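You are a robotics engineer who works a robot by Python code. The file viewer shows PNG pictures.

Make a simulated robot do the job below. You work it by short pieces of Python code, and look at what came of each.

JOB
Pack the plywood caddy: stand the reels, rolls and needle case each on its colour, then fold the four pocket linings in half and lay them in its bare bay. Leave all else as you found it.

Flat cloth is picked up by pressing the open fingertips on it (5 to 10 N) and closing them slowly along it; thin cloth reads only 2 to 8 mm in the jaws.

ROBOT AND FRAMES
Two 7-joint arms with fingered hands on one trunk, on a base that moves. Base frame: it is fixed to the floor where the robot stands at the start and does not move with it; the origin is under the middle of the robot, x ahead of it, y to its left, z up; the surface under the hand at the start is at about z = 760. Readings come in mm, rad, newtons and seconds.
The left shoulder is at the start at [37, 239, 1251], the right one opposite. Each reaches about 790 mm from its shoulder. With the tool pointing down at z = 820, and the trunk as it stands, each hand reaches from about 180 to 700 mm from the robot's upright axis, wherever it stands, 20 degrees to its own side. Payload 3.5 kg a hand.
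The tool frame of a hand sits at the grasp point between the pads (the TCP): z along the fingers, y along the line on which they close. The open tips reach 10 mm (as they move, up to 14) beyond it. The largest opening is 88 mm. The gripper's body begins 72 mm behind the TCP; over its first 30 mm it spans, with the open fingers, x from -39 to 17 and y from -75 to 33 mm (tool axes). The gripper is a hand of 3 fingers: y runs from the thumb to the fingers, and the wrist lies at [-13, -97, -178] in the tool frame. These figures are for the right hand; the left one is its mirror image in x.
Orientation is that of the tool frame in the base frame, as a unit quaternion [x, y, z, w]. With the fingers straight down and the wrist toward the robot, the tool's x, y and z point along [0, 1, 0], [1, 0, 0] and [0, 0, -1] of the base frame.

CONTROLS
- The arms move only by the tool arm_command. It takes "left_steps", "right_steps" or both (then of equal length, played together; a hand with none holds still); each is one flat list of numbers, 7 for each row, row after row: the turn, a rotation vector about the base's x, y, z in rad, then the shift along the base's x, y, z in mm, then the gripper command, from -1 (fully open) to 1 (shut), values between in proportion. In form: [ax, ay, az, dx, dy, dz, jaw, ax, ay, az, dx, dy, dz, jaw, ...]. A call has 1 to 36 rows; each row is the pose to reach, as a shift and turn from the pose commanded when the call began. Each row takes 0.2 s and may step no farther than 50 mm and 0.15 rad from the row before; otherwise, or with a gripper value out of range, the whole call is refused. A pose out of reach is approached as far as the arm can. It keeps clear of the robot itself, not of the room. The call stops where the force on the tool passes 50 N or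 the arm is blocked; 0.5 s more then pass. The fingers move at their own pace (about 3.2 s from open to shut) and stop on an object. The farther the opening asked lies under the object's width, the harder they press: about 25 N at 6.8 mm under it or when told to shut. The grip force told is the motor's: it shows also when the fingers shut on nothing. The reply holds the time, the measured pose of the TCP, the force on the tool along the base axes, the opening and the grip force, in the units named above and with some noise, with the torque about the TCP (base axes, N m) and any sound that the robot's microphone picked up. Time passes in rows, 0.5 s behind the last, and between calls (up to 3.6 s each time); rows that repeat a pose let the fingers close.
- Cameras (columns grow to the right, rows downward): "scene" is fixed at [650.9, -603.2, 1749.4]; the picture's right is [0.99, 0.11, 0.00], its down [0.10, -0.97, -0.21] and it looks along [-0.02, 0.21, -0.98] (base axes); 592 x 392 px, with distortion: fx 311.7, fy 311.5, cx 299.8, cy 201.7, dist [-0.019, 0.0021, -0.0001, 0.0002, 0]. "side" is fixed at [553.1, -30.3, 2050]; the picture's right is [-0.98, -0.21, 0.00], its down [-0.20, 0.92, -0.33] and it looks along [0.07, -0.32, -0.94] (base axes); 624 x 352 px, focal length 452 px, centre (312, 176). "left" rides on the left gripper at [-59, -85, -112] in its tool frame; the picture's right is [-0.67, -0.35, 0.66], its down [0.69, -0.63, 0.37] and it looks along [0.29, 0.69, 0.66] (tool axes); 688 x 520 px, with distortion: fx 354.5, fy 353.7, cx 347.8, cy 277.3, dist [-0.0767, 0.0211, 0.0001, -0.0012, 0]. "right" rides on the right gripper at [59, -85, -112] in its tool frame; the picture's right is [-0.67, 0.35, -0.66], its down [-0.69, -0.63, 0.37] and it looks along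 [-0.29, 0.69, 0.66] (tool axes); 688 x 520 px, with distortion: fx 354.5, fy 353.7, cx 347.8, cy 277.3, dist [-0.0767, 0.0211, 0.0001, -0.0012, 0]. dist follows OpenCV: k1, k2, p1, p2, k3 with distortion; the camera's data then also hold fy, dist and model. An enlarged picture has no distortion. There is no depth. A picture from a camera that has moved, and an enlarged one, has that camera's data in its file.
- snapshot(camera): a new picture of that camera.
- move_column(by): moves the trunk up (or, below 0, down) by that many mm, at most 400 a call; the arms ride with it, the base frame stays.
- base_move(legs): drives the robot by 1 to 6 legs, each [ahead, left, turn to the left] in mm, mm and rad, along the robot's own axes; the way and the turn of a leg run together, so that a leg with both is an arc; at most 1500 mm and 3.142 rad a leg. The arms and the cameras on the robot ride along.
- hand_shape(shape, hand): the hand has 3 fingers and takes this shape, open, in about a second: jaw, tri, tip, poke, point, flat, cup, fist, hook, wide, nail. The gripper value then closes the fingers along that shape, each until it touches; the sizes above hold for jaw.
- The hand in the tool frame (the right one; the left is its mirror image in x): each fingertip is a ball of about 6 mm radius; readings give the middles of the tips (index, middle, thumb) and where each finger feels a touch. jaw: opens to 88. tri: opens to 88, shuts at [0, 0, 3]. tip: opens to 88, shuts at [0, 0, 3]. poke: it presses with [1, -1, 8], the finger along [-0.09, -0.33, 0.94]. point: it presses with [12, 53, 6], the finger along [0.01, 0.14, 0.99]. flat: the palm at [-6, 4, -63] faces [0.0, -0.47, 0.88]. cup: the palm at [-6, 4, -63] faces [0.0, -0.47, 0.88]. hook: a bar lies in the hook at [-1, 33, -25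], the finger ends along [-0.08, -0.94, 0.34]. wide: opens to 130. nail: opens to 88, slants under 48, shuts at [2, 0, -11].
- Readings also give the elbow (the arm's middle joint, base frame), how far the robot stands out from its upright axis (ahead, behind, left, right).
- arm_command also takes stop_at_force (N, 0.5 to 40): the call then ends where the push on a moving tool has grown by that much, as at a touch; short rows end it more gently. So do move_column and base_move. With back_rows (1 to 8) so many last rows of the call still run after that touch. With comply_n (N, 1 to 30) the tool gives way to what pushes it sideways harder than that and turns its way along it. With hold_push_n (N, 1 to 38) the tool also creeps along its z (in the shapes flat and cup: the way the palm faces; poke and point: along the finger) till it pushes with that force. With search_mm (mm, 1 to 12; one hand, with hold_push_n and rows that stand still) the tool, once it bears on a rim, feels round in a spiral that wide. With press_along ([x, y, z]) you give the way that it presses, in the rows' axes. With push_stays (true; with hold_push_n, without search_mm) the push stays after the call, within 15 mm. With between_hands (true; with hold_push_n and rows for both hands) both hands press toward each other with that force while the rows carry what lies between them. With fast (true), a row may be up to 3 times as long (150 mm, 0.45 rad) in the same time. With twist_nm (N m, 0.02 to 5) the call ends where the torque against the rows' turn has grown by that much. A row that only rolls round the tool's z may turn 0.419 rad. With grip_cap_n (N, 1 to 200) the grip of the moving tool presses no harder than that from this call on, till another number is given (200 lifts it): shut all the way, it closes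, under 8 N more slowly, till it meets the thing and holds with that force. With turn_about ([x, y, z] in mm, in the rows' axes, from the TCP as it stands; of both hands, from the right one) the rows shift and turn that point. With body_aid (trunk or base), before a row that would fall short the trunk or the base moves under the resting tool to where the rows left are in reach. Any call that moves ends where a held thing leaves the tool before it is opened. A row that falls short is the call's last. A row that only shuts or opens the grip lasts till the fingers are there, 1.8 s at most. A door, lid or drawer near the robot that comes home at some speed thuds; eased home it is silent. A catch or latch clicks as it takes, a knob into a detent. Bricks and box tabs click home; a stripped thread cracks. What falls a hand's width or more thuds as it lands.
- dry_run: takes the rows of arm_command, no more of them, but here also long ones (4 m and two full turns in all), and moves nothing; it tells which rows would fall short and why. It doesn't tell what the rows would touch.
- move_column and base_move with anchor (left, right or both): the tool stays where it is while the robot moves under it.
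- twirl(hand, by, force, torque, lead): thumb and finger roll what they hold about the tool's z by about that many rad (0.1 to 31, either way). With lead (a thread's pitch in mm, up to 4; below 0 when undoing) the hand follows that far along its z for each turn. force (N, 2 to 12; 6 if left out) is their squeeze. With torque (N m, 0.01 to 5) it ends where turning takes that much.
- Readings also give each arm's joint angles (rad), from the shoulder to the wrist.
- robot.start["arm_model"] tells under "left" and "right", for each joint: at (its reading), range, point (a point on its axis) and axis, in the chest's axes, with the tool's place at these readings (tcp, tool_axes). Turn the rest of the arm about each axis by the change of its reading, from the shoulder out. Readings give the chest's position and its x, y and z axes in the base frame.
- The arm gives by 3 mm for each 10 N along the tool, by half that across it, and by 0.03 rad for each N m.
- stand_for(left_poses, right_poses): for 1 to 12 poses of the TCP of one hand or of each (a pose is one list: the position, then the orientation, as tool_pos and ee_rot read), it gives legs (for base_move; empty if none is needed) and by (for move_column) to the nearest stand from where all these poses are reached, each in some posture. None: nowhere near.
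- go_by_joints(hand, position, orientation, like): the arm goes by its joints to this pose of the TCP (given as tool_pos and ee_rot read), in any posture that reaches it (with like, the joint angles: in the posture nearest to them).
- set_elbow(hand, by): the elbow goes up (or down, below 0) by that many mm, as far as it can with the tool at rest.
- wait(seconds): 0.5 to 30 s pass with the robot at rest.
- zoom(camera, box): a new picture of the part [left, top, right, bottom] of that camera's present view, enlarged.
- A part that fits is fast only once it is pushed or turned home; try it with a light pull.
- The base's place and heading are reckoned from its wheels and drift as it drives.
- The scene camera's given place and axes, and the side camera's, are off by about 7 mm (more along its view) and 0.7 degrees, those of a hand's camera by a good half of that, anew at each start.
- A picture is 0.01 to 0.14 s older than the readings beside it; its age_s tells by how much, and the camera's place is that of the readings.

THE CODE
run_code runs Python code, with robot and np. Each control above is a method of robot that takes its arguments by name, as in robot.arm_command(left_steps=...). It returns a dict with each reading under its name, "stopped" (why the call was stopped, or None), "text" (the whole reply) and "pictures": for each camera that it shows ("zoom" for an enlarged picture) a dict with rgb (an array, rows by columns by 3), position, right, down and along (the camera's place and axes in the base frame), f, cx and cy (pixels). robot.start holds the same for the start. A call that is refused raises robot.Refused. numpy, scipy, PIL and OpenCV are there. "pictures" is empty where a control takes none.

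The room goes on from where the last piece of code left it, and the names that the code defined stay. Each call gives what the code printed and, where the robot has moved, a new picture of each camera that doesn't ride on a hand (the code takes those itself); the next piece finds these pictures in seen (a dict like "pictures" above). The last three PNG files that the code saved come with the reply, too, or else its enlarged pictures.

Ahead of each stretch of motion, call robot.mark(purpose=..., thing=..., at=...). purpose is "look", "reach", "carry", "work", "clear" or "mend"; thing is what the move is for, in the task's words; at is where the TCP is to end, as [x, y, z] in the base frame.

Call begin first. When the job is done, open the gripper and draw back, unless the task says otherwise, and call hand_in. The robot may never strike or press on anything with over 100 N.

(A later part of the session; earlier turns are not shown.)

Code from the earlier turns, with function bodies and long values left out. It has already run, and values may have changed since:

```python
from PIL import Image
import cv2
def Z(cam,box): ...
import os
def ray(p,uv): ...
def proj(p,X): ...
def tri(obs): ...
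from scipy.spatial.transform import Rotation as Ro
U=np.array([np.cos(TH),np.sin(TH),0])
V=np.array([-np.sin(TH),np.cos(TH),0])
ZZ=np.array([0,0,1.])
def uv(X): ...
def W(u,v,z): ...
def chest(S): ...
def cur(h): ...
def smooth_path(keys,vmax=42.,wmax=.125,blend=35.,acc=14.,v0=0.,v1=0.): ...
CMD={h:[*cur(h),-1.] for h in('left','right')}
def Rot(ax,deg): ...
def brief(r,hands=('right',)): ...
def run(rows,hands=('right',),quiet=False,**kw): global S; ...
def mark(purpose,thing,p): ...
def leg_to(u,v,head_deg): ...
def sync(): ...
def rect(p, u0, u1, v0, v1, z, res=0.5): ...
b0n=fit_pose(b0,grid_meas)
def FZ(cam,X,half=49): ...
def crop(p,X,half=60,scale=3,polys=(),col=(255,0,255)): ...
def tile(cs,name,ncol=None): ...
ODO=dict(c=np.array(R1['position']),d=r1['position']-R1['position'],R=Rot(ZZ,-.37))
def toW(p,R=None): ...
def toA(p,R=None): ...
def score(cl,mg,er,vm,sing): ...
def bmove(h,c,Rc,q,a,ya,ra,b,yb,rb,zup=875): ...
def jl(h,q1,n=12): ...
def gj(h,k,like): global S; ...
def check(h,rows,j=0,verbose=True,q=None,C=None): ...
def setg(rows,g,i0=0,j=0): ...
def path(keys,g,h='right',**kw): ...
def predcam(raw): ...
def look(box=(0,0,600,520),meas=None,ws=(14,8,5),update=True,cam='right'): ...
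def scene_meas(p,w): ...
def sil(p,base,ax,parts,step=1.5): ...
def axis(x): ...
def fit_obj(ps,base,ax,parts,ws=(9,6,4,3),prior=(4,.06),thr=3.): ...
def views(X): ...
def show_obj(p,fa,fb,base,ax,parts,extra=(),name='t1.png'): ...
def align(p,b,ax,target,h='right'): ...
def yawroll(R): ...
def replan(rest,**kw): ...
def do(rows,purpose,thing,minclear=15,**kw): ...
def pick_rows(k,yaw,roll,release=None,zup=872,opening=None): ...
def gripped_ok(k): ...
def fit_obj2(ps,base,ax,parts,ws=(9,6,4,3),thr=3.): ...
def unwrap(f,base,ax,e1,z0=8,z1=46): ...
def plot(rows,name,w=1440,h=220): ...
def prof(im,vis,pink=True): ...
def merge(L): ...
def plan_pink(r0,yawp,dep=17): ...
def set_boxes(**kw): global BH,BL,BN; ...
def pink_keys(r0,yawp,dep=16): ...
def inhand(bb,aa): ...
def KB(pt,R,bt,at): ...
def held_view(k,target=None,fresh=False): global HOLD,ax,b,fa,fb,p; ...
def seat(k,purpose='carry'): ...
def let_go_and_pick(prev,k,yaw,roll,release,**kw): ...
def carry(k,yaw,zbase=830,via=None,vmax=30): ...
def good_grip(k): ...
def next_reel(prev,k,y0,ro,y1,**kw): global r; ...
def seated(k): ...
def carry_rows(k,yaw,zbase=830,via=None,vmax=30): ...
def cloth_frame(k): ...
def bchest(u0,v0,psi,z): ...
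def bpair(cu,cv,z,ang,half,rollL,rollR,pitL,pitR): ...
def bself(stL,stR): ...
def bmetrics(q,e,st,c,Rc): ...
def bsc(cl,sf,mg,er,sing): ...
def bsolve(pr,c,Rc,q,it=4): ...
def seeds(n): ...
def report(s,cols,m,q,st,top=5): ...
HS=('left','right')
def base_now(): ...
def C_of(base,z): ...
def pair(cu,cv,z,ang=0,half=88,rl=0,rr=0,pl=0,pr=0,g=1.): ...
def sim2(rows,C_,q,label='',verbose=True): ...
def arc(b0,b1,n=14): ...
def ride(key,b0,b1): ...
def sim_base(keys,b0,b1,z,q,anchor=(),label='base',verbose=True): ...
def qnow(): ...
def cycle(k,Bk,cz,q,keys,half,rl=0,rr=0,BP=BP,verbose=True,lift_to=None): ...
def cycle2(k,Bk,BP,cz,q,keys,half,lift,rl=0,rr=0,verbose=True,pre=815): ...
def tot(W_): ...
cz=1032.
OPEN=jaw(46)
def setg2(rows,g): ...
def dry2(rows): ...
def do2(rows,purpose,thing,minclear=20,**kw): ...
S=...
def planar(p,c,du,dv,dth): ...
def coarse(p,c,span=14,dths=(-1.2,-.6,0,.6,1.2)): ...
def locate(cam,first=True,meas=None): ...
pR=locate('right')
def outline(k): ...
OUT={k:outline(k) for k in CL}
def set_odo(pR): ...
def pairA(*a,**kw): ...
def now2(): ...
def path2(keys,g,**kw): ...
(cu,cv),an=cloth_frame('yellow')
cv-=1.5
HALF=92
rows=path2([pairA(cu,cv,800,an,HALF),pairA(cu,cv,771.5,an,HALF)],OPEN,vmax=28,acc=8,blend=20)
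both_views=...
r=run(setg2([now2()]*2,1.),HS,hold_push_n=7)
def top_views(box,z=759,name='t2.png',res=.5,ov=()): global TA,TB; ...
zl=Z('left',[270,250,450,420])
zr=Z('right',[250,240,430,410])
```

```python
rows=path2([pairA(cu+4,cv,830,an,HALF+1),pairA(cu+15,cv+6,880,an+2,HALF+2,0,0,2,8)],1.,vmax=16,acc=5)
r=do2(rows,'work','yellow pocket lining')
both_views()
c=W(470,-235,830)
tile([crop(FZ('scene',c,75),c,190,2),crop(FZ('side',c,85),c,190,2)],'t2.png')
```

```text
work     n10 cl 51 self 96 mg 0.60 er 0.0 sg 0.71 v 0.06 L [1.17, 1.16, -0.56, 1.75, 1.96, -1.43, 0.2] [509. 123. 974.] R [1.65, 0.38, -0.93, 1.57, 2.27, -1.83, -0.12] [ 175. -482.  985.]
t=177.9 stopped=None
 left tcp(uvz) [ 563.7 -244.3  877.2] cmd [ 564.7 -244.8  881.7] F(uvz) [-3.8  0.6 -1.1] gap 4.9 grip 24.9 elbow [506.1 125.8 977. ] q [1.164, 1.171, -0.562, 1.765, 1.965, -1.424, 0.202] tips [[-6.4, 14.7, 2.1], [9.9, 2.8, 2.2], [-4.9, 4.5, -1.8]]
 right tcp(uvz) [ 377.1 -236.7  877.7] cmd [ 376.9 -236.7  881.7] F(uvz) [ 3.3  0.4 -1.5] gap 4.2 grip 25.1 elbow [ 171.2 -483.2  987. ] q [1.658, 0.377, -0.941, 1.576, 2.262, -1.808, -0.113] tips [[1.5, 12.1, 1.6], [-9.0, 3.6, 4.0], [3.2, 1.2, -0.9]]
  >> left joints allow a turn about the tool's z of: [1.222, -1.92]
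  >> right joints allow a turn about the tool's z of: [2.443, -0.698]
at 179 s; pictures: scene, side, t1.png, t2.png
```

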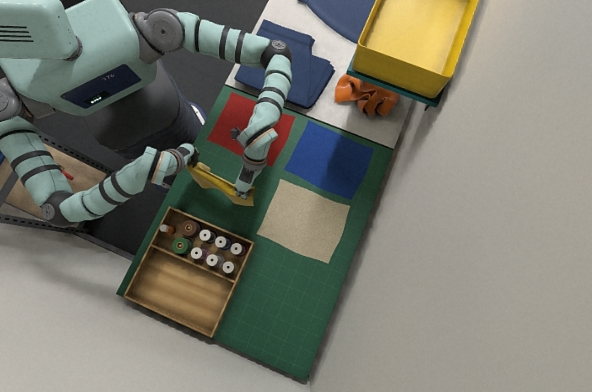

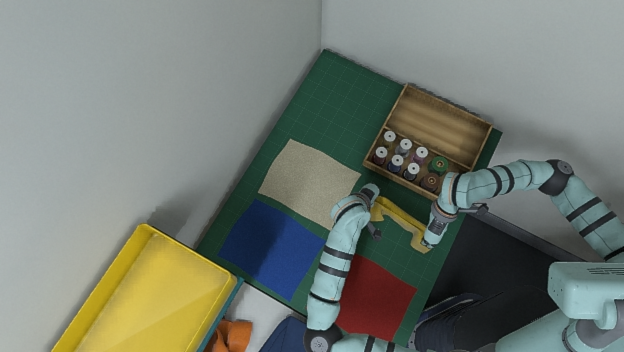

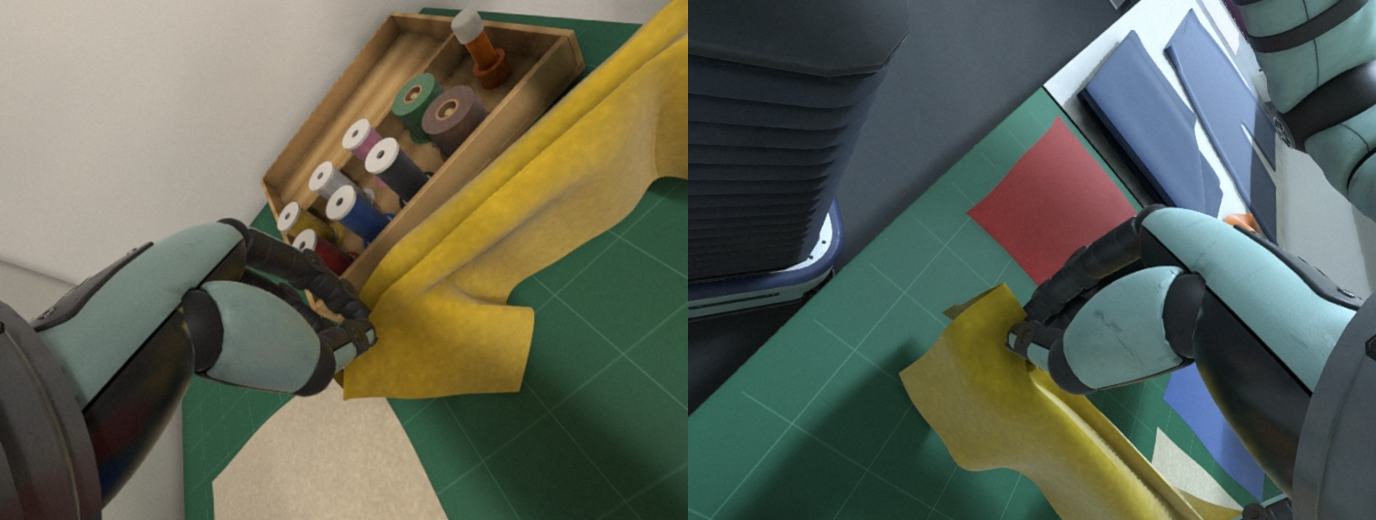

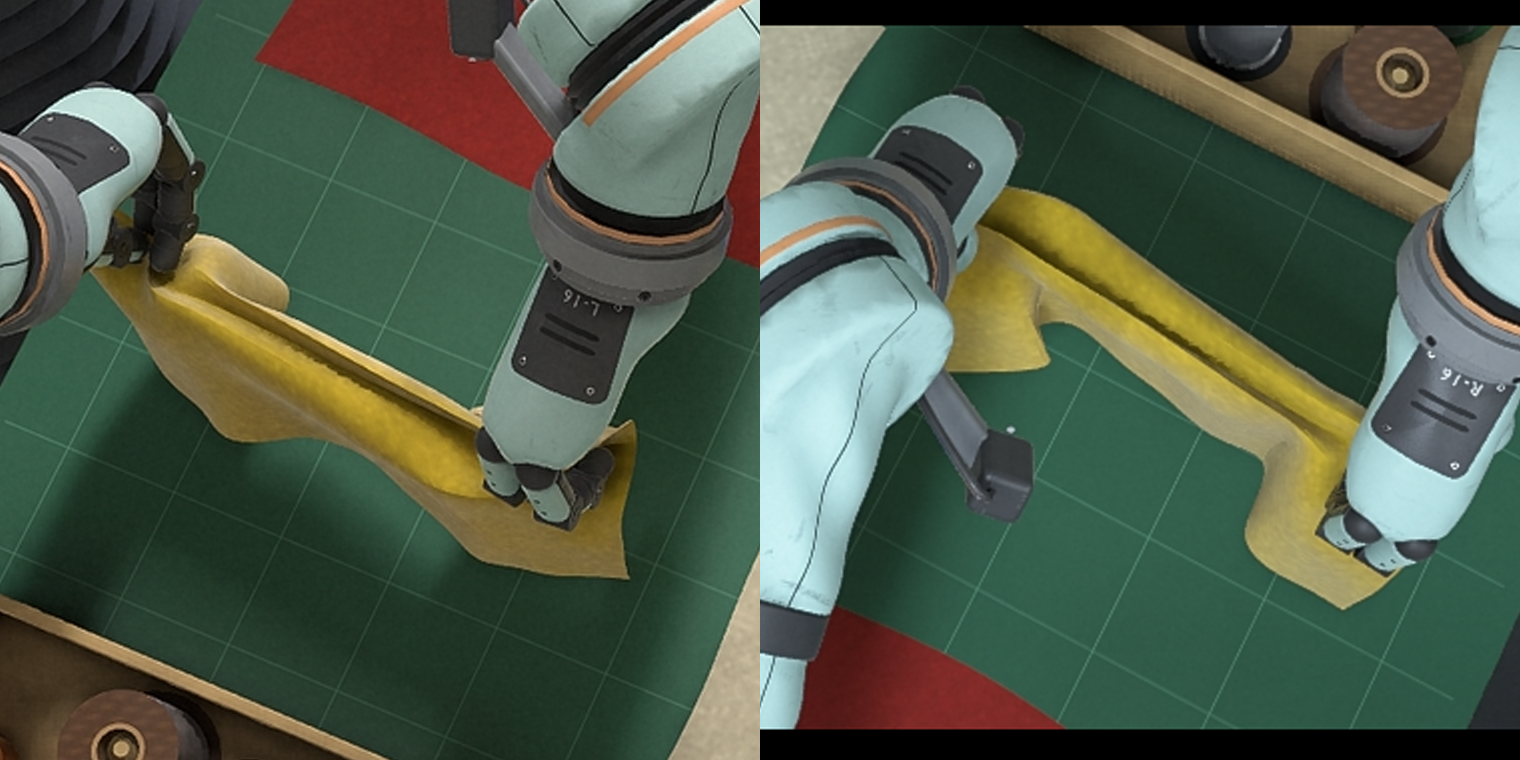

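```python
sync()
ca=crop(FZ('scene',c,75),c,190,2);cb=crop(FZ('side',c,85),c,190,2)
hl=predcam(robot.snapshot(camera='left')['pictures']['left']);hr=predcam(robot.snapshot(camera='right')['pictures']['right'])
tl,tr=toW(cur('left')[0]),toW(cur('right')[0]);print(uv(tl),uv(tr))
def along_ray(pic,px,ref):
    d=ray(pic,px)[0];o=pic['position'];out=[]
    for z in(780,790,800,810,820):
        X=o+d*(z-o[2])/d[2];out.append((uv(X).round().tolist(),round(np.linalg.norm(X-ref))))
    return out
print('far-left  ',along_ray(hl,(521,391),tl))
print('far-right ',along_ray(ca,(628,578),tl))
print('near-right',along_ray(hr,(212,374),tr))
print('near-left ',along_ray(cb,(585,608),tr))
print(tri([(hl,(533,309)),(cb,(288,367))]),uv(tri([(hl,(533,309)),(cb,(288,367))])[0]))
print('near-left',uv(tri([(hr,(257,316)),(cb,(585,608))])[0]),tri([(hr,(257,316)),(cb,(585,608))])[1])
```

```text
[ 564.9 -236.7  875.5] [ 378.2 -232.3  876. ]
far-left   [([539.0, -212.0, 780.0], 102), ([537.0, -209.0, 790.0], 94), ([536.0, -206.0, 800.0], 87), ([534.0, -202.0, 810.0], 80), ([533.0, -199.0, 820.0], 74)]
far-right  [([583.0, -263.0, 780.0], 101), ([585.0, -265.0, 790.0], 92), ([587.0, -266.0, 800.0], 84), ([589.0, -267.0, 810.0], 76), ([591.0, -268.0, 820.0], 69)]
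near-right [([363.0, -251.0, 780.0], 99), ([361.0, -253.0, 790.0], 90), ([359.0, -255.0, 800.0], 82), ([357.0, -257.0, 810.0], 74), ([355.0, -260.0, 820.0], 67)]
near-left  [([360.0, -207.0, 780.0], 101), ([361.0, -204.0, 790.0], 92), ([363.0, -202.0, 800.0], 83), ([364.0, -199.0, 810.0], 75), ([365.0, -197.0, 820.0], 68)]
(array([ 416.8, -362.4,  810.6]), [0.8813393672055378, 0.8813393672053923]) [ 503.  -228.3  810.6]
near-left [ 361.8 -206.3  785.1] [1.2716103980063855, 1.2716103980063536]
at 179 s; pictures: 583_zoom.png, 584_zoom.png
```

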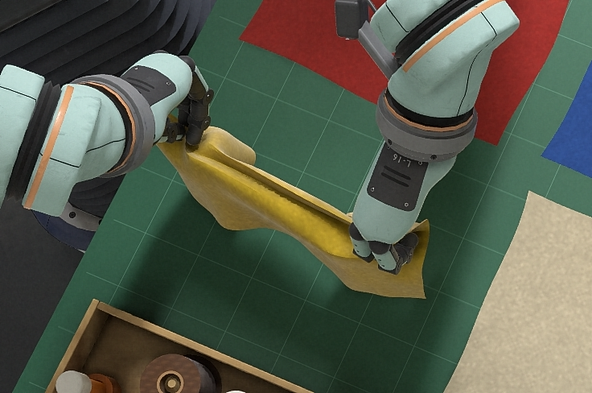

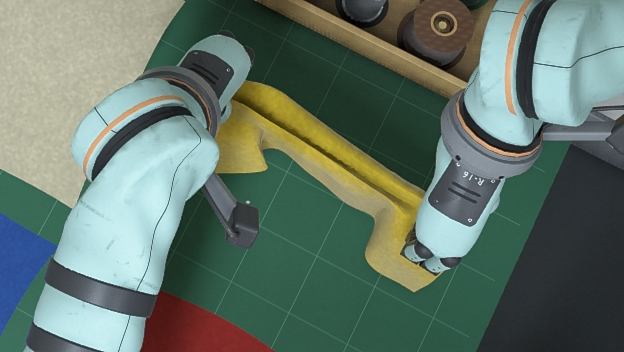

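```python
def baseW():
    b_=base_now();p_=uv(toW(W(b_[0],b_[1],0)));return np.array([p_[0],p_[1],b_[2]+np.degrees(Ro.from_matrix(ODO['R']).as_rotvec()[2])])
def nowW(): return [toW(k_[0],k_[1])+(k_[2],) for k_ in now2()]
print(baseW())
def lay_keys(P_,half,vend=-616,zend=790,uc=487):
    return [P_(uc,-470,858,0,half,0,0,8,24),P_(uc,-525,846,0,half,0,0,12,30),P_(uc,-578,806,0,half,0,0,16,35),P_(uc,vend,zend,0,half,0,0,18,38)]
def try_place(BP_,verbose=False,z=860,half=93):
    b0=baseW();da=b0[2]-BP_[2]
    cen=(nowW()[0][0]+nowW()[1][0])/2;end=uv(ride((cen,np.eye(3),0),b0,BP_)[0])
    k1=[ride(k_,BP_,b0) for k_ in pair(487,end[1],z,0,half,0,0,4,16)]
    rows=smooth_path([nowW(),k1]);q,w0=sim2(rows,C_of(b0,cz),qnow(),'pre',verbose)
    keys,q,w1=sim_base(rows[-1],b0,BP_,cz,q,verbose=verbose)
    rows=smooth_path([keys]+lay_keys(pair,half));q,w2=sim2(rows,C_of(BP_,cz),q,'lay',verbose)
    rows=smooth_path([rows[-1],pair(487,-612,850,0,half,0,0,15,38),pair(487,-470,880,0,half,0,0,4,18)]);q,w3=sim2(rows,C_of(BP_,cz),q,'retreat',verbose)
    return np.array([w0,w1,w2,w3]),end
res=[]
for u_ in(0,15):
    for v_ in(-110,-130,-150,-170):
        for ps_ in(-42,-46,-50,-54):
            W_,end=try_place(np.array([u_,v_,ps_],float));res.append((round(tot(W_),2),u_,v_,ps_,end[:2].round().tolist(),W_[:,0].round().tolist(),W_[:,2].min().round(2)))
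for x in sorted(res,reverse=True)[:12]: print(x)
```

```text
[-29.1 -55.9 -36.7]
(np.float64(0.68), 15, -110, -42, [497.0, -334.0], [101.0, 85.0, 24.0, 25.0], np.float64(0.42))
(np.float64(0.68), 15, -110, -46, [480.0, -367.0], [105.0, 84.0, 24.0, 34.0], np.float64(0.45))
(np.float64(0.68), 15, -110, -50, [461.0, -399.0], [108.0, 88.0, 24.0, 34.0], np.float64(0.46))
(np.float64(0.68), 15, -110, -54, [440.0, -429.0], [109.0, 98.0, 24.0, 34.0], np.float64(0.48))
(np.float64(0.68), 15, -130, -50, [461.0, -419.0], [108.0, 68.0, 24.0, 34.0], np.float64(0.47))
(np.float64(0.68), 15, -130, -54, [440.0, -449.0], [109.0, 78.0, 24.0, 34.0], np.float64(0.49))
(np.float64(0.68), 15, -150, -54, [440.0, -469.0], [109.0, 58.0, 24.0, 34.0], np.float64(0.5))
(np.float64(0.68), 15, -170, -54, [440.0, -489.0], [109.0, 38.0, 24.0, 26.0], np.float64(0.5))
(np.float64(0.68), 0, -110, -42, [482.0, -334.0], [101.0, 94.0, 24.0, 34.0], np.float64(0.3))
(np.float64(0.68), 0, -110, -46, [465.0, -367.0], [104.0, 94.0, 24.0, 34.0], np.float64(0.46))
(np.float64(0.68), 0, -110, -50, [446.0, -399.0], [108.0, 100.0, 24.0, 34.0], np.float64(0.48))
(np.float64(0.68), 0, -110, -54, [425.0, -429.0], [109.0, 112.0, 24.0, 34.0], np.float64(0.35))
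at 179 s; pictures: none, as the robot has not moved
```

```python
def try_place2(BP_,verbose=False,half=93):
    b0=baseW();keys,q,w1=sim_base(nowW(),b0,BP_,cz,qnow(),verbose=verbose)
    rows=smooth_path([keys,pair(487,-395,860,0,half,0,0,5,18)]+lay_keys(pair,half));q,w2=sim2(rows,C_of(BP_,cz),q,'lay',verbose)
    rows=smooth_path([rows[-1],pair(487,-612,850,0,half,0,0,15,38),pair(487,-470,880,0,half,0,0,4,18)]);q,w3=sim2(rows,C_of(BP_,cz),q,'retreat',verbose)
    return np.array([w1,w2,w3])
BP=np.array([6,-102,-43.]);try_place2(BP,True)
def drive(BW,purpose,thing):
    global S
    b0=baseW();bA=base_now();tA=uv(toA(W(BW[0],BW[1],0)));tgt=np.array([tA[0],tA[1],BW[2]-(b0[2]-bA[2])])
    mark(purpose,thing,ride(tuple(CMD['right']),bA,tgt)[0])
    old=now2();S=robot.base_move(legs=[leg_to(*tgt)]);sync();print(S['stopped'],[l for l in S['text'].split('\n') if 'short' in l or 'bump' in l or 'sound' in l],base_now())
drive(BP,'carry','yellow pocket lining')
pR=locate('right');set_odo(pR);print(baseW(),[uv(k_[0]) for k_ in nowW()]);brief(S,HS)
```

```text
base     n14 cl 87 self 95 mg 0.61 er 0.0 sg 0.71 v 0.02 L [1.16, 1.16, -0.57, 1.74, 1.96, -1.42, 0.18] [552.  25. 973.] R [1.65, 0.37, -0.94, 1.55, 2.25, -1.81, -0.13] [ 166. -548.  984.]
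         max u of base centre 6 hands [ 577. -347.  875.] [ 392. -322.  876.]
lay      n10 cl 24 self 82 mg 0.32 er 0.0 sg 0.73 v 0.20 L [1.48, 0.33, -0.6, 0.62, 1.55, -0.86, -0.38] [ 463. -212.  939.] R [1.54, 0.54, -0.97, 1.16, 1.94, -2.07, -0.76] [ 120. -587.  968.]
retreat  n 8 cl 34 self 78 mg 0.35 er 0.0 sg 1.06 v 0.22 L [1.39, 0.81, -0.66, 1.4, 1.7, -1.42, 0.31] [541. -92. 964.] R [1.68, 0.53, -0.94, 1.35, 2.42, -2.11, -0.42] [ 138. -581. 1010.]
None [] [  9.3 -97.2 -44.5]
 n 305 med 0.46 sd [0.61, 0.32, 0.21]
  right offset [ 5.4  3.9 -0.6] rot [-0.14, 0.39, 1.19]
[   9.6 -101.8  -43.2] [array([ 577.6, -348.4,  877.7]), array([ 392.1, -323.2,  878.2])]
t=180.2 stopped=None
 left tcp(uvz) [ 571.6 -356.5  878.3] cmd [ 571.6 -356.5  878.3] F(uvz) [-4.   0.7 -1.1] gap 4.9 grip 24.6 elbow [556.1  17.6 978. ] q [1.166, 1.171, -0.562, 1.766, 1.967, -1.424, 0.202] tips [[-6.4, 14.7, 2.1], [9.9, 2.8, 2.2], [-4.9, 4.5, -1.8]]
 right tcp(uvz) [ 386.7 -327.2  878.8] cmd [ 386.7 -327.2  878.8] F(uvz) [ 4.6 -1.  -0.5] gap 4.2 grip 24.6 elbow [ 155.5 -549.5  988. ] q [1.658, 0.379, -0.939, 1.58, 2.262, -1.806, -0.113] tips [[1.5, 12.1, 1.6], [-9.0, 3.6, 4.0], [3.2, 1.2, -0.9]]
at 181 s; pictures: scene, side, 591_zoom.png, 592_zoom.png, 593_zoom.png
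```

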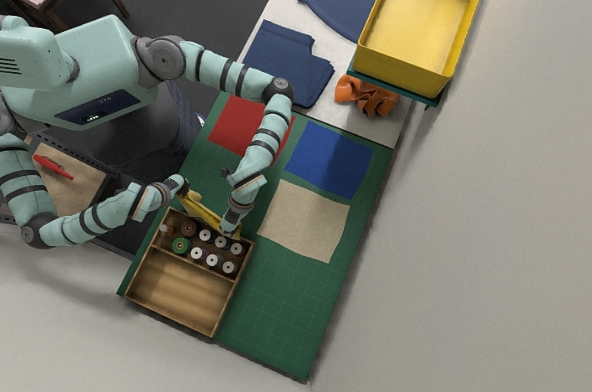

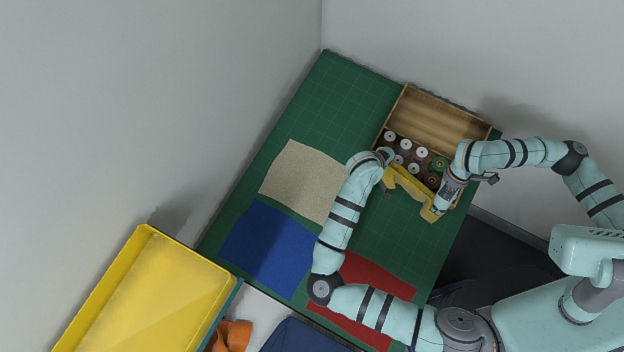

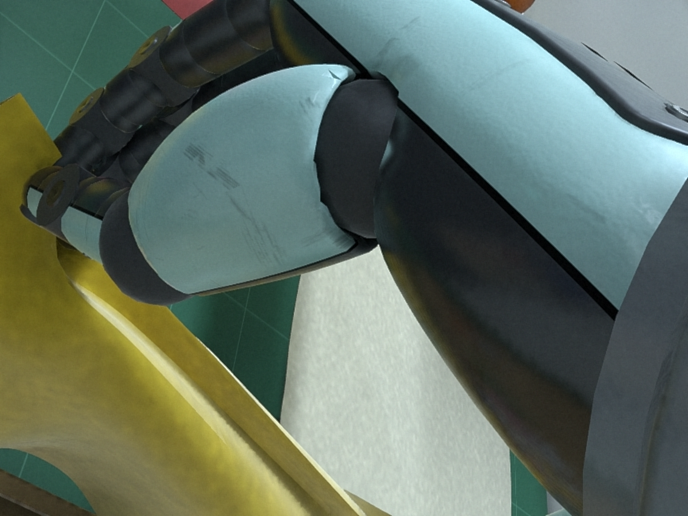

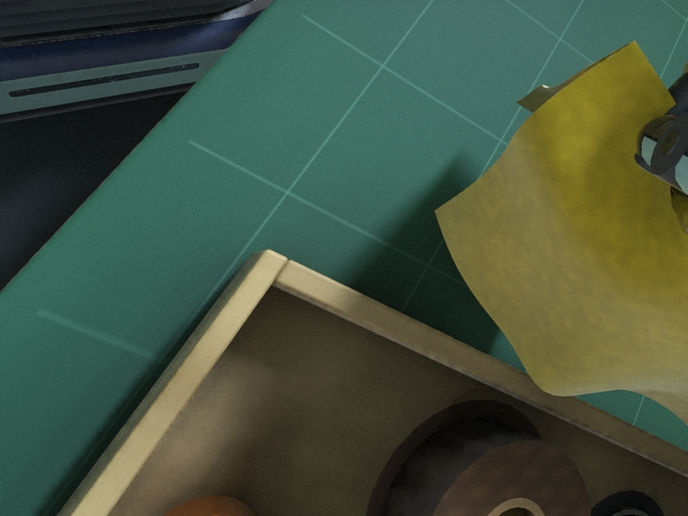

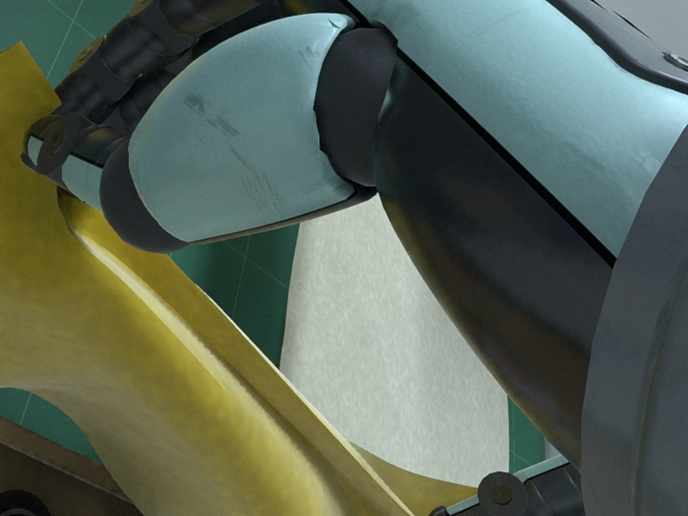

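```python
def clean():
    for f in os.listdir('.'):
        if f.endswith('_zoom.png'): os.remove(f)
pR=locate('right',first=False);set_odo(pR);sync()
HALF=93
rows=path2([pairA(487,-395,861,0,HALF,0,0,5,18)]+lay_keys(pairA,HALF),1.,vmax=20,acc=5,blend=40)
r=do2(rows,'carry','yellow pocket lining')
both_views()
def bay_view(name='t2.png',z=772):
    c=W(487,-560,z);global TA,TB
    TA=FZ('scene',c,72);TB=FZ('side',c,76)
    Image.fromarray(np.hstack([rect(f,320,660,-690,-420,z,.4)[0] for f in(TA,TB)])).save(name)
bay_view()
```

```text
n 302 med 0.12 sd [0.34, 0.22, 0.12]
  right offset [ 3.6  5.2 -1.1] rot [-0.17, -0.05, 1.04]
carry    n19 cl 27 self 82 mg 0.37 er 0.0 sg 0.71 v 0.11 L [1.47, 0.34, -0.62, 0.67, 1.53, -0.86, -0.33] [ 469. -216.  935.] R [1.54, 0.56, -0.97, 1.18, 1.94, -2.08, -0.75] [ 111. -588.  968.]
t=185.4 stopped=None
 left tcp(uvz) [ 570.2 -627.3  789.2] cmd [ 570.5 -624.9  791.1] F(uvz) [-3.6 -0.3 -0.7] gap 4.9 grip 24.9 elbow [ 465.1 -216.1  938. ] q [1.477, 0.346, -0.62, 0.668, 1.532, -0.874, -0.326] tips [[-6.4, 14.7, 2.1], [9.9, 2.8, 2.2], [-7.0, 5.1, -2.2]]
 right tcp(uvz) [ 385.1 -622.   790.2] cmd [ 384.5 -621.2  791.1] F(uvz) [1.8 0.2 2. ] gap 2.1 grip 25.0 elbow [ 107.8 -588.7  974. ] q [1.56, 0.562, -0.998, 1.18, 1.962, -2.056, -0.756] tips [[3.9, 12.5, 2.1], [-8.8, -2.5, 2.1], [4.3, 2.6, -0.8]]
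  >> left joints allow a turn about the tool's z of: [0.175, -1.396]
  >> right joints allow a turn about the tool's z of: [3.84, -1.396]
at 186 s; pictures: scene, side, t1.png, t2.png
```

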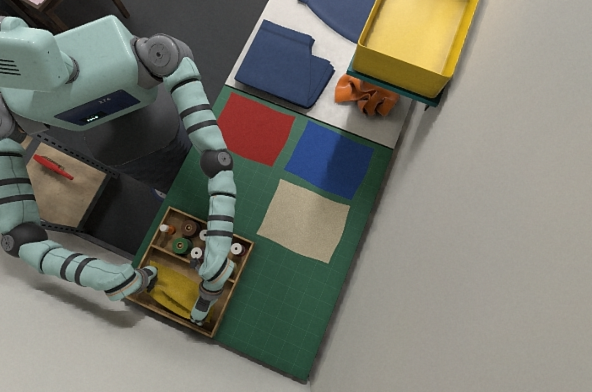

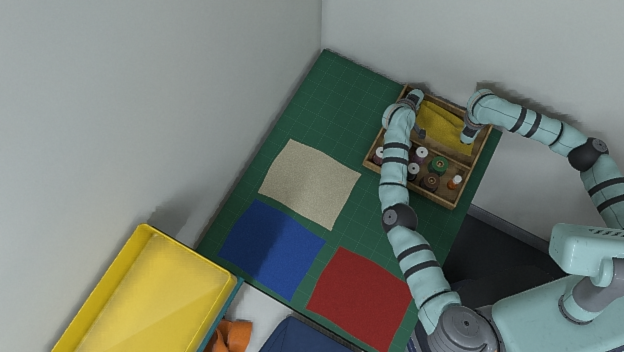

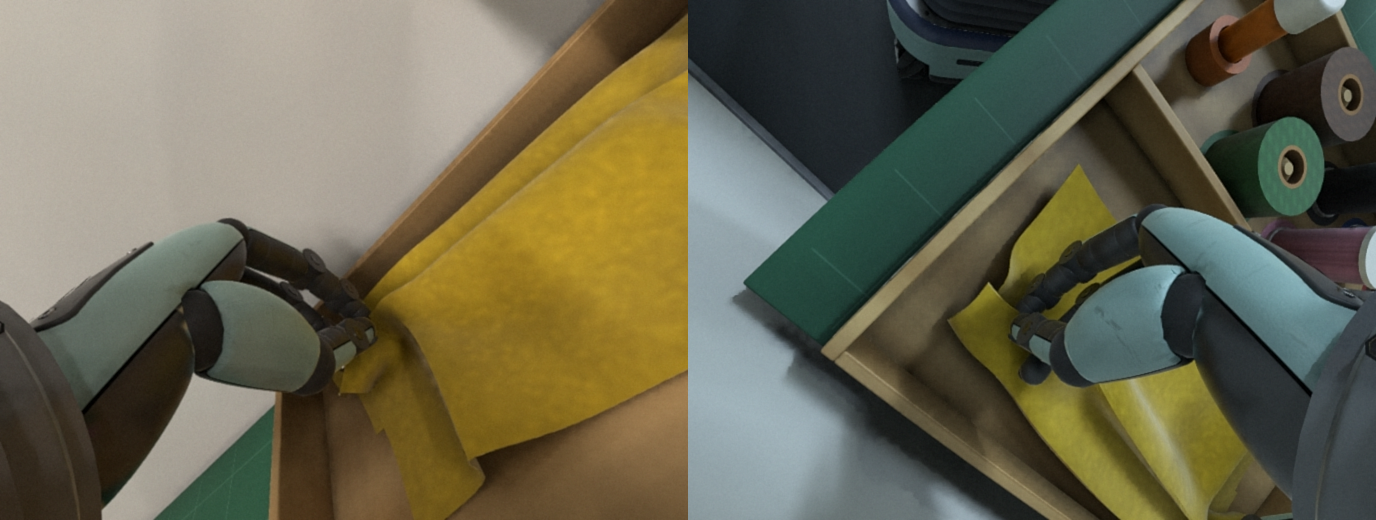

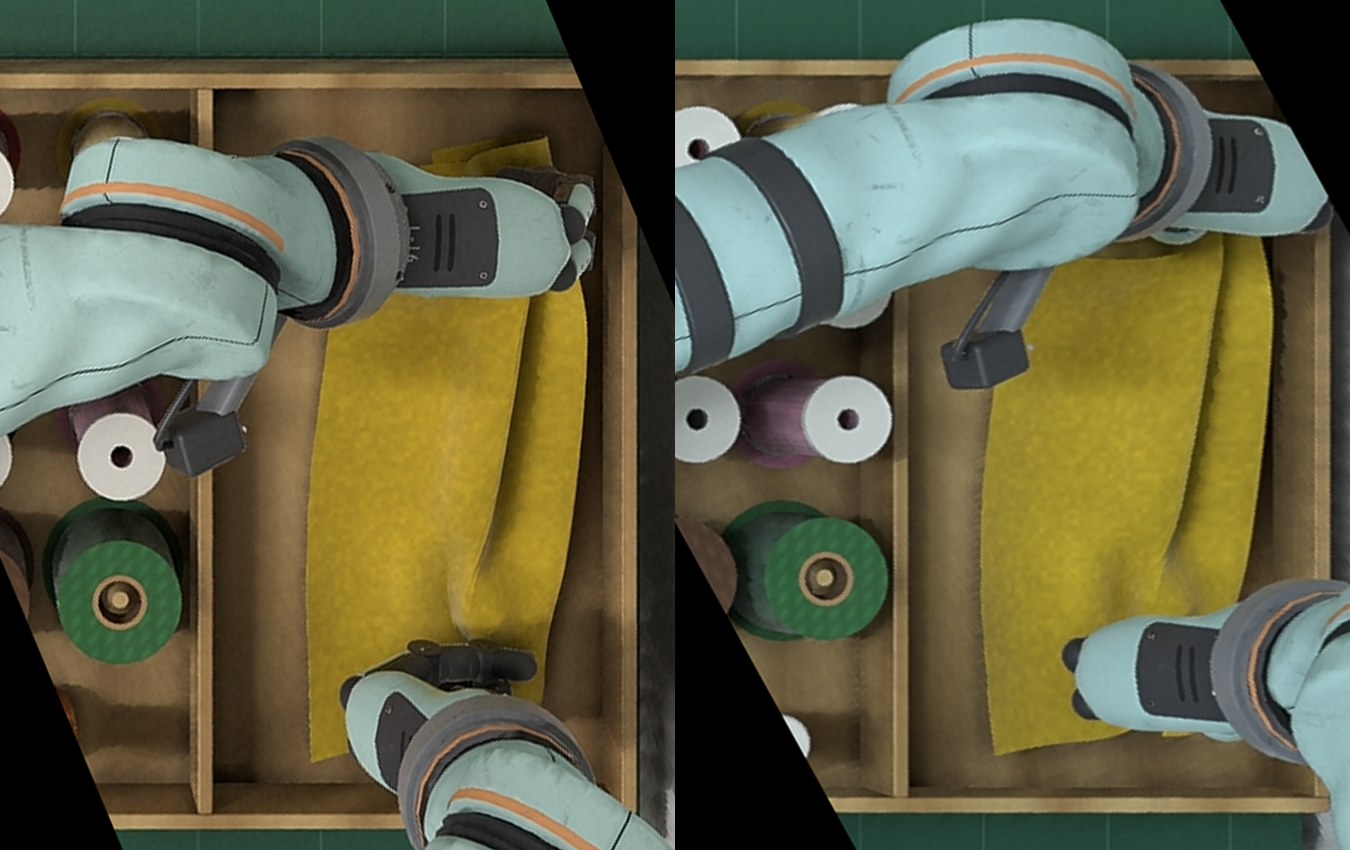

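```python
def hp(im,s1=1.0,s2=6):
    y=np.log(im.astype(np.float32).sum(2)+1);return cv2.GaussianBlur(y,(0,0),s1)-cv2.GaussianBlur(y,(0,0),s2)
def flat_ref(k,src=None,res=.5):
    (cu_,cv_),an_=cloth_frame(k);a=np.radians(an_);xs=np.arange(135,-135,-res);ys=np.arange(110,-110,-res);XX,YY=np.meshgrid(xs,ys,indexing='ij')
    X=(cu_+XX*np.cos(a)-YY*np.sin(a))[...,None]*U+(cv_+XX*np.sin(a)+YY*np.cos(a))[...,None]*V+ZZ*759
    q=proj(src or b0n,X.reshape(-1,3)).reshape(*XX.shape,2).astype(np.float32);return cv2.remap((src or b0n)['rgb'],q[...,0],q[...,1],cv2.INTER_CUBIC),xs,ys
def material(k,pic,pts,z,hw=18,src=None,angs=(-8,-4,0,4,8),flip=False):
    ref,xs,ys=flat_ref(k,src);R_=hp(ref);out=[]
    for u_,v_ in pts:
        im=hp(rect(pic,u_-25,u_+25,v_-25,v_+25,z,.5)[0]);best=(0,)
        if flip: im=im[:,::-1].copy()
        for a in angs:
            t=cv2.warpAffine(im,cv2.getRotationMatrix2D((50,50),a,1),(100,100))[50-2*hw:50+2*hw,50-hw:50+hw]
            m=cv2.matchTemplate(R_,t,cv2.TM_CCOEFF_NORMED);i,j=np.unravel_index(m.argmax(),m.shape)
            if m[i,j]>best[0]: best=(float(m[i,j]),xs[i+2*hw],ys[j+hw],a)
        out.append((u_,v_,round(best[0],2))+tuple(float(x) for x in best[1:]))
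    return out
zb=FZ('side',W(487,-590,772),52);za=FZ('scene',W(487,-590,772),49)
for x in material('yellow',zb,[(u_,v_) for u_ in(440,480,520) for v_ in(-560,-585,-608,-640)],772): print(x)
Image.fromarray(np.hstack([cv2.resize(x,(660,440)) for x in(za['rgb'],zb['rgb'])])).save('t2.png')
zl=Z('left',[300,150,688,520]);zr=Z('right',[220,130,560,520]);Image.fromarray(np.hstack([zl['rgb'],zr['rgb']])).save('t1.png')
```

```text
(440, -560, 0.81, -43.5, 77.0, 4.0)
(440, -585, 0.68, -42.0, 51.5, 4.0)
(440, -608, 0.63, -59.5, -92.0, 8.0)
(440, -640, 0.9, -33.5, -94.0, 4.0)
(480, -560, 0.85, -3.5, 80.0, 4.0)
(480, -585, 0.89, -1.5, 55.0, 4.0)
(480, -608, 0.87, -0.5, 32.5, 4.0)
(480, -640, 0.65, 45.5, 86.0, 8.0)
(520, -560, 0.42, 113.5, 99.0, -4.0)
(520, -585, 0.77, 38.5, 58.5, 8.0)
(520, -608, 0.82, 39.5, 36.5, 4.0)
(520, -640, 0.57, -8.0, 95.0, 4.0)
at 186 s; pictures: t2.png, t1.png
```

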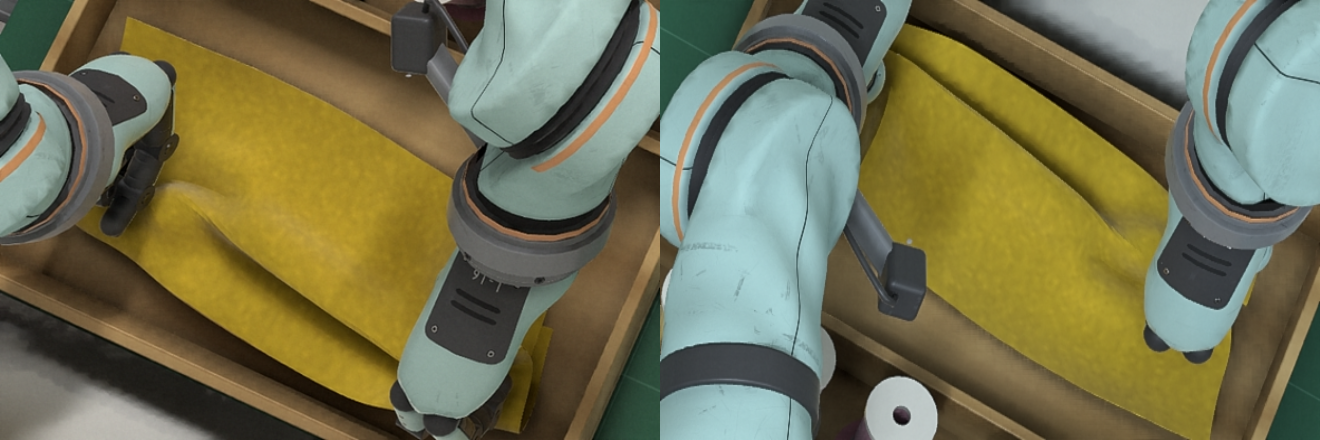

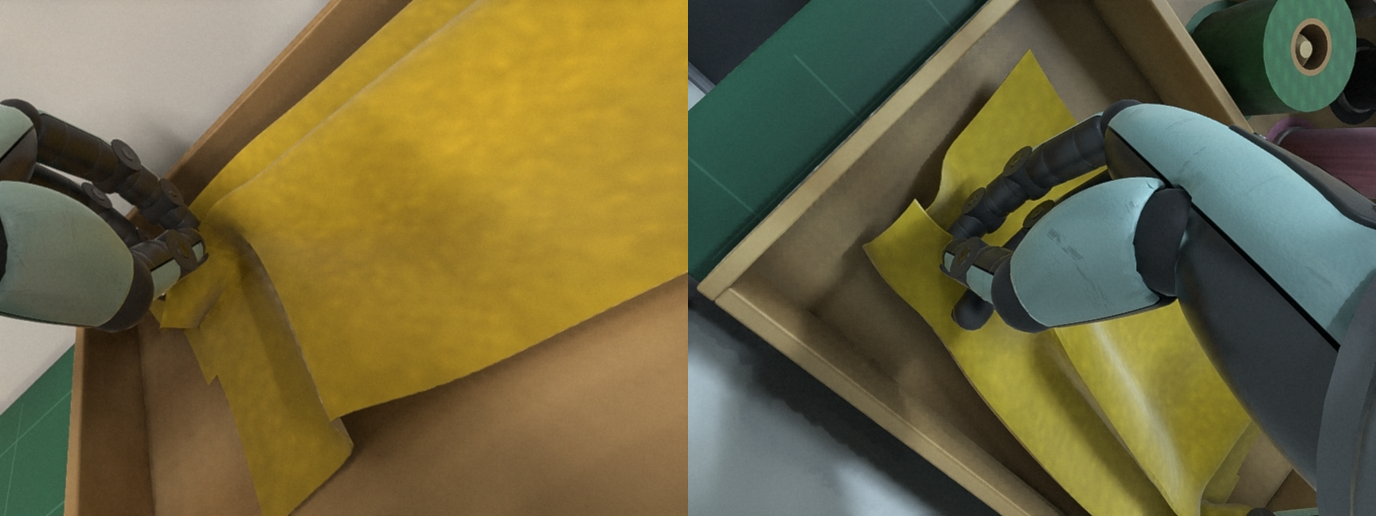

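```python
import inspect
both_views('t1.png');bay_view('t2.png')
a=robot.snapshot(camera='scene')['pictures']['scene'];b_=robot.snapshot(camera='side')['pictures']['side']
im=np.zeros((392,592+624,3),np.uint8);im[:,:592]=a['rgb'];im[:352,592:]=b_['rgb'];Image.fromarray(im).save('t3.png')
```

```text
at 186 s; pictures: t1.png, t2.png, t3.png
```

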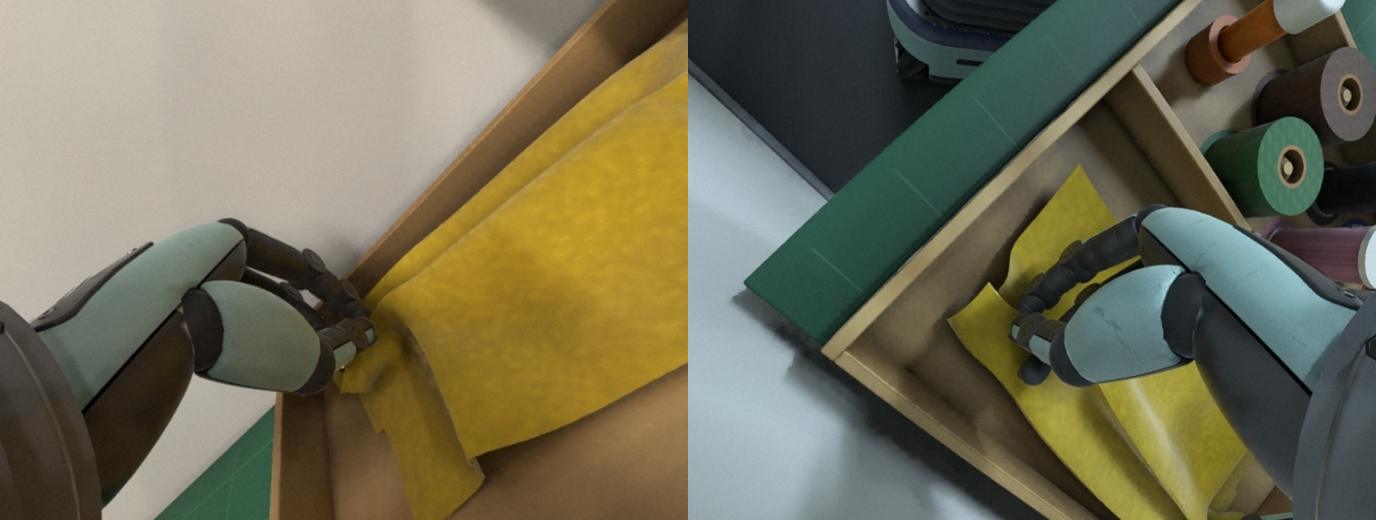

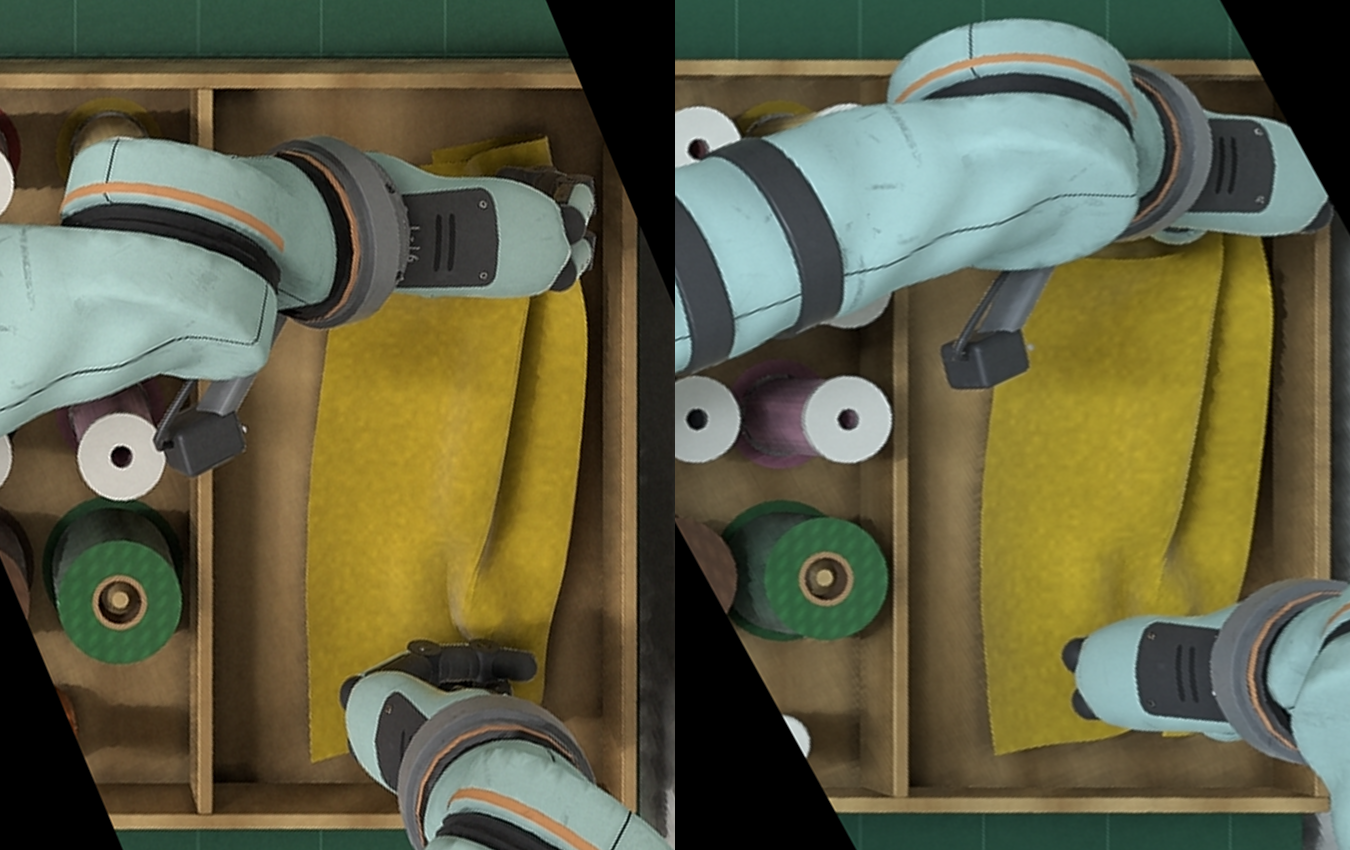

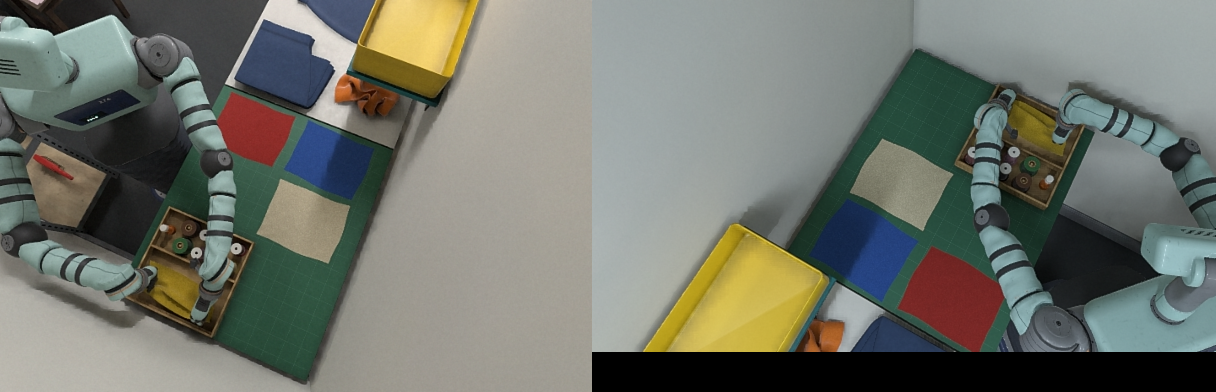

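```python
import time
a=robot.zoom(camera='left',box=[290,250,560,520])['pictures']['zoom'];b_=robot.zoom(camera='right',box=[220,150,590,520])['pictures']['zoom']
print(a['rgb'].shape,b_['rgb'].shape)
def boost(x,g=1.8): return np.clip(255*(x/255.)**(1/g)*1.0,0,255).astype(np.uint8)
Image.fromarray(boost(a['rgb'],1.4)).resize((900,900),Image.LANCZOS).save('t1.png');Image.fromarray(boost(b_['rgb'],1.2)).resize((900,900),Image.LANCZOS).save('t2.png')
```

```text
(516, 688, 3) (516, 688, 3)
at 186 s; pictures: t1.png, t2.png
```

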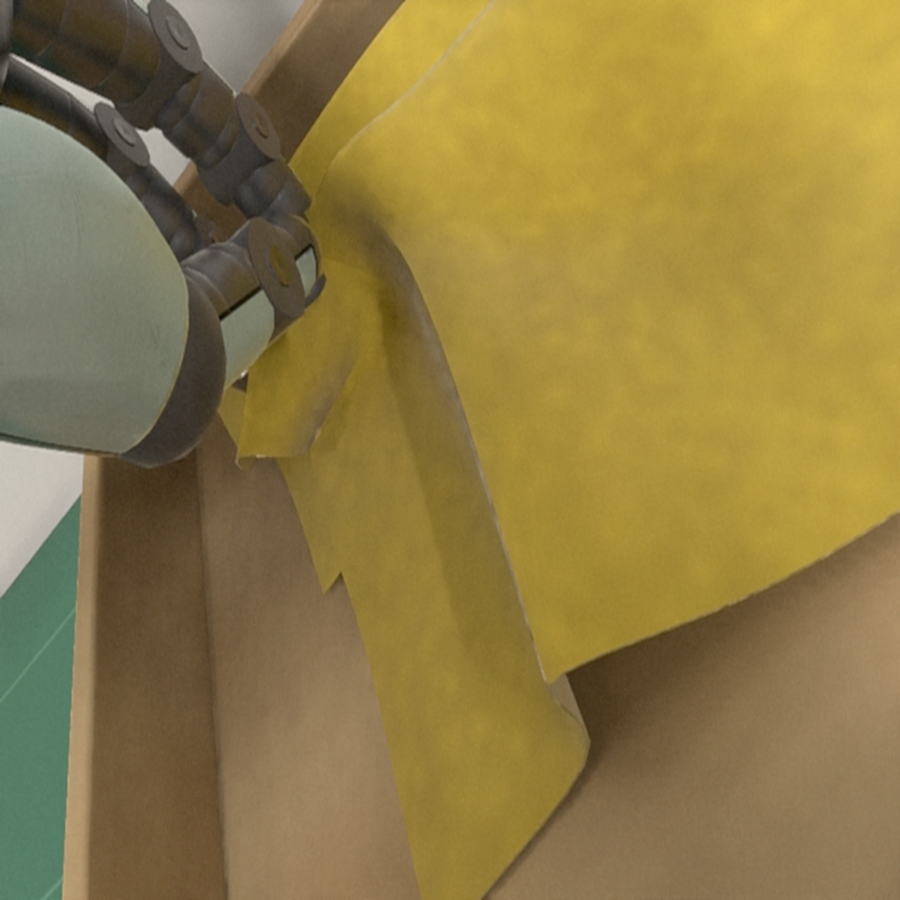

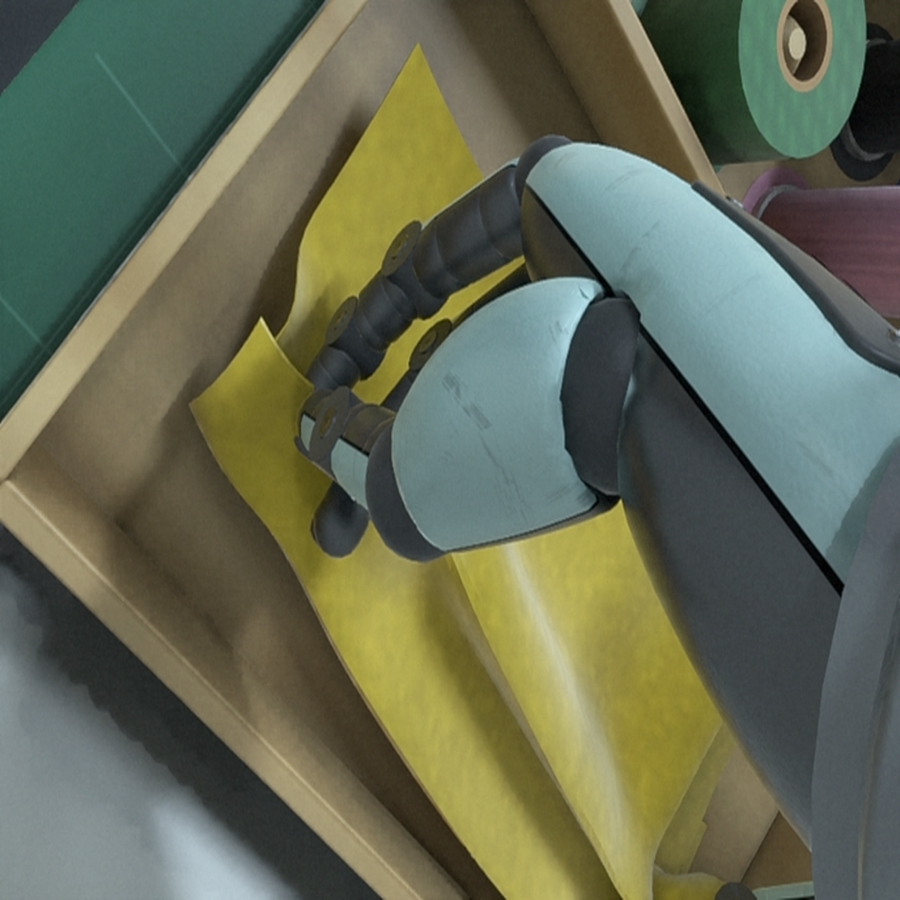

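```python
print([uv(k[0]).round(1) for k in nowW()],HALF)
keys=[pairA(487,-594,824,0,HALF,0,0,14,33),pairA(487,-550,858,0,HALF,0,0,6,25),pairA(487,-503,868,0,HALF,0,0,0,18)]
rows=path2(keys,1.,vmax=24)
q,w=sim2(rows,chest(S),qnow(),'lift');print(dry2(rows))
```

```text
[array([ 580., -616.,  790.]), array([ 394., -616.,  790.])] 93
lift     n 8 cl 35 self 82 mg 0.43 er 0.0 sg 1.17 v 0.12 L [1.48, 0.7, -0.72, 1.22, 1.69, -1.46, 0.3] [ 532. -143.  972.] R [1.67, 0.57, -0.96, 1.31, 2.42, -2.1, -0.51] [ 121. -590. 1007.]
True
at 186 s; pictures: scene, side
```

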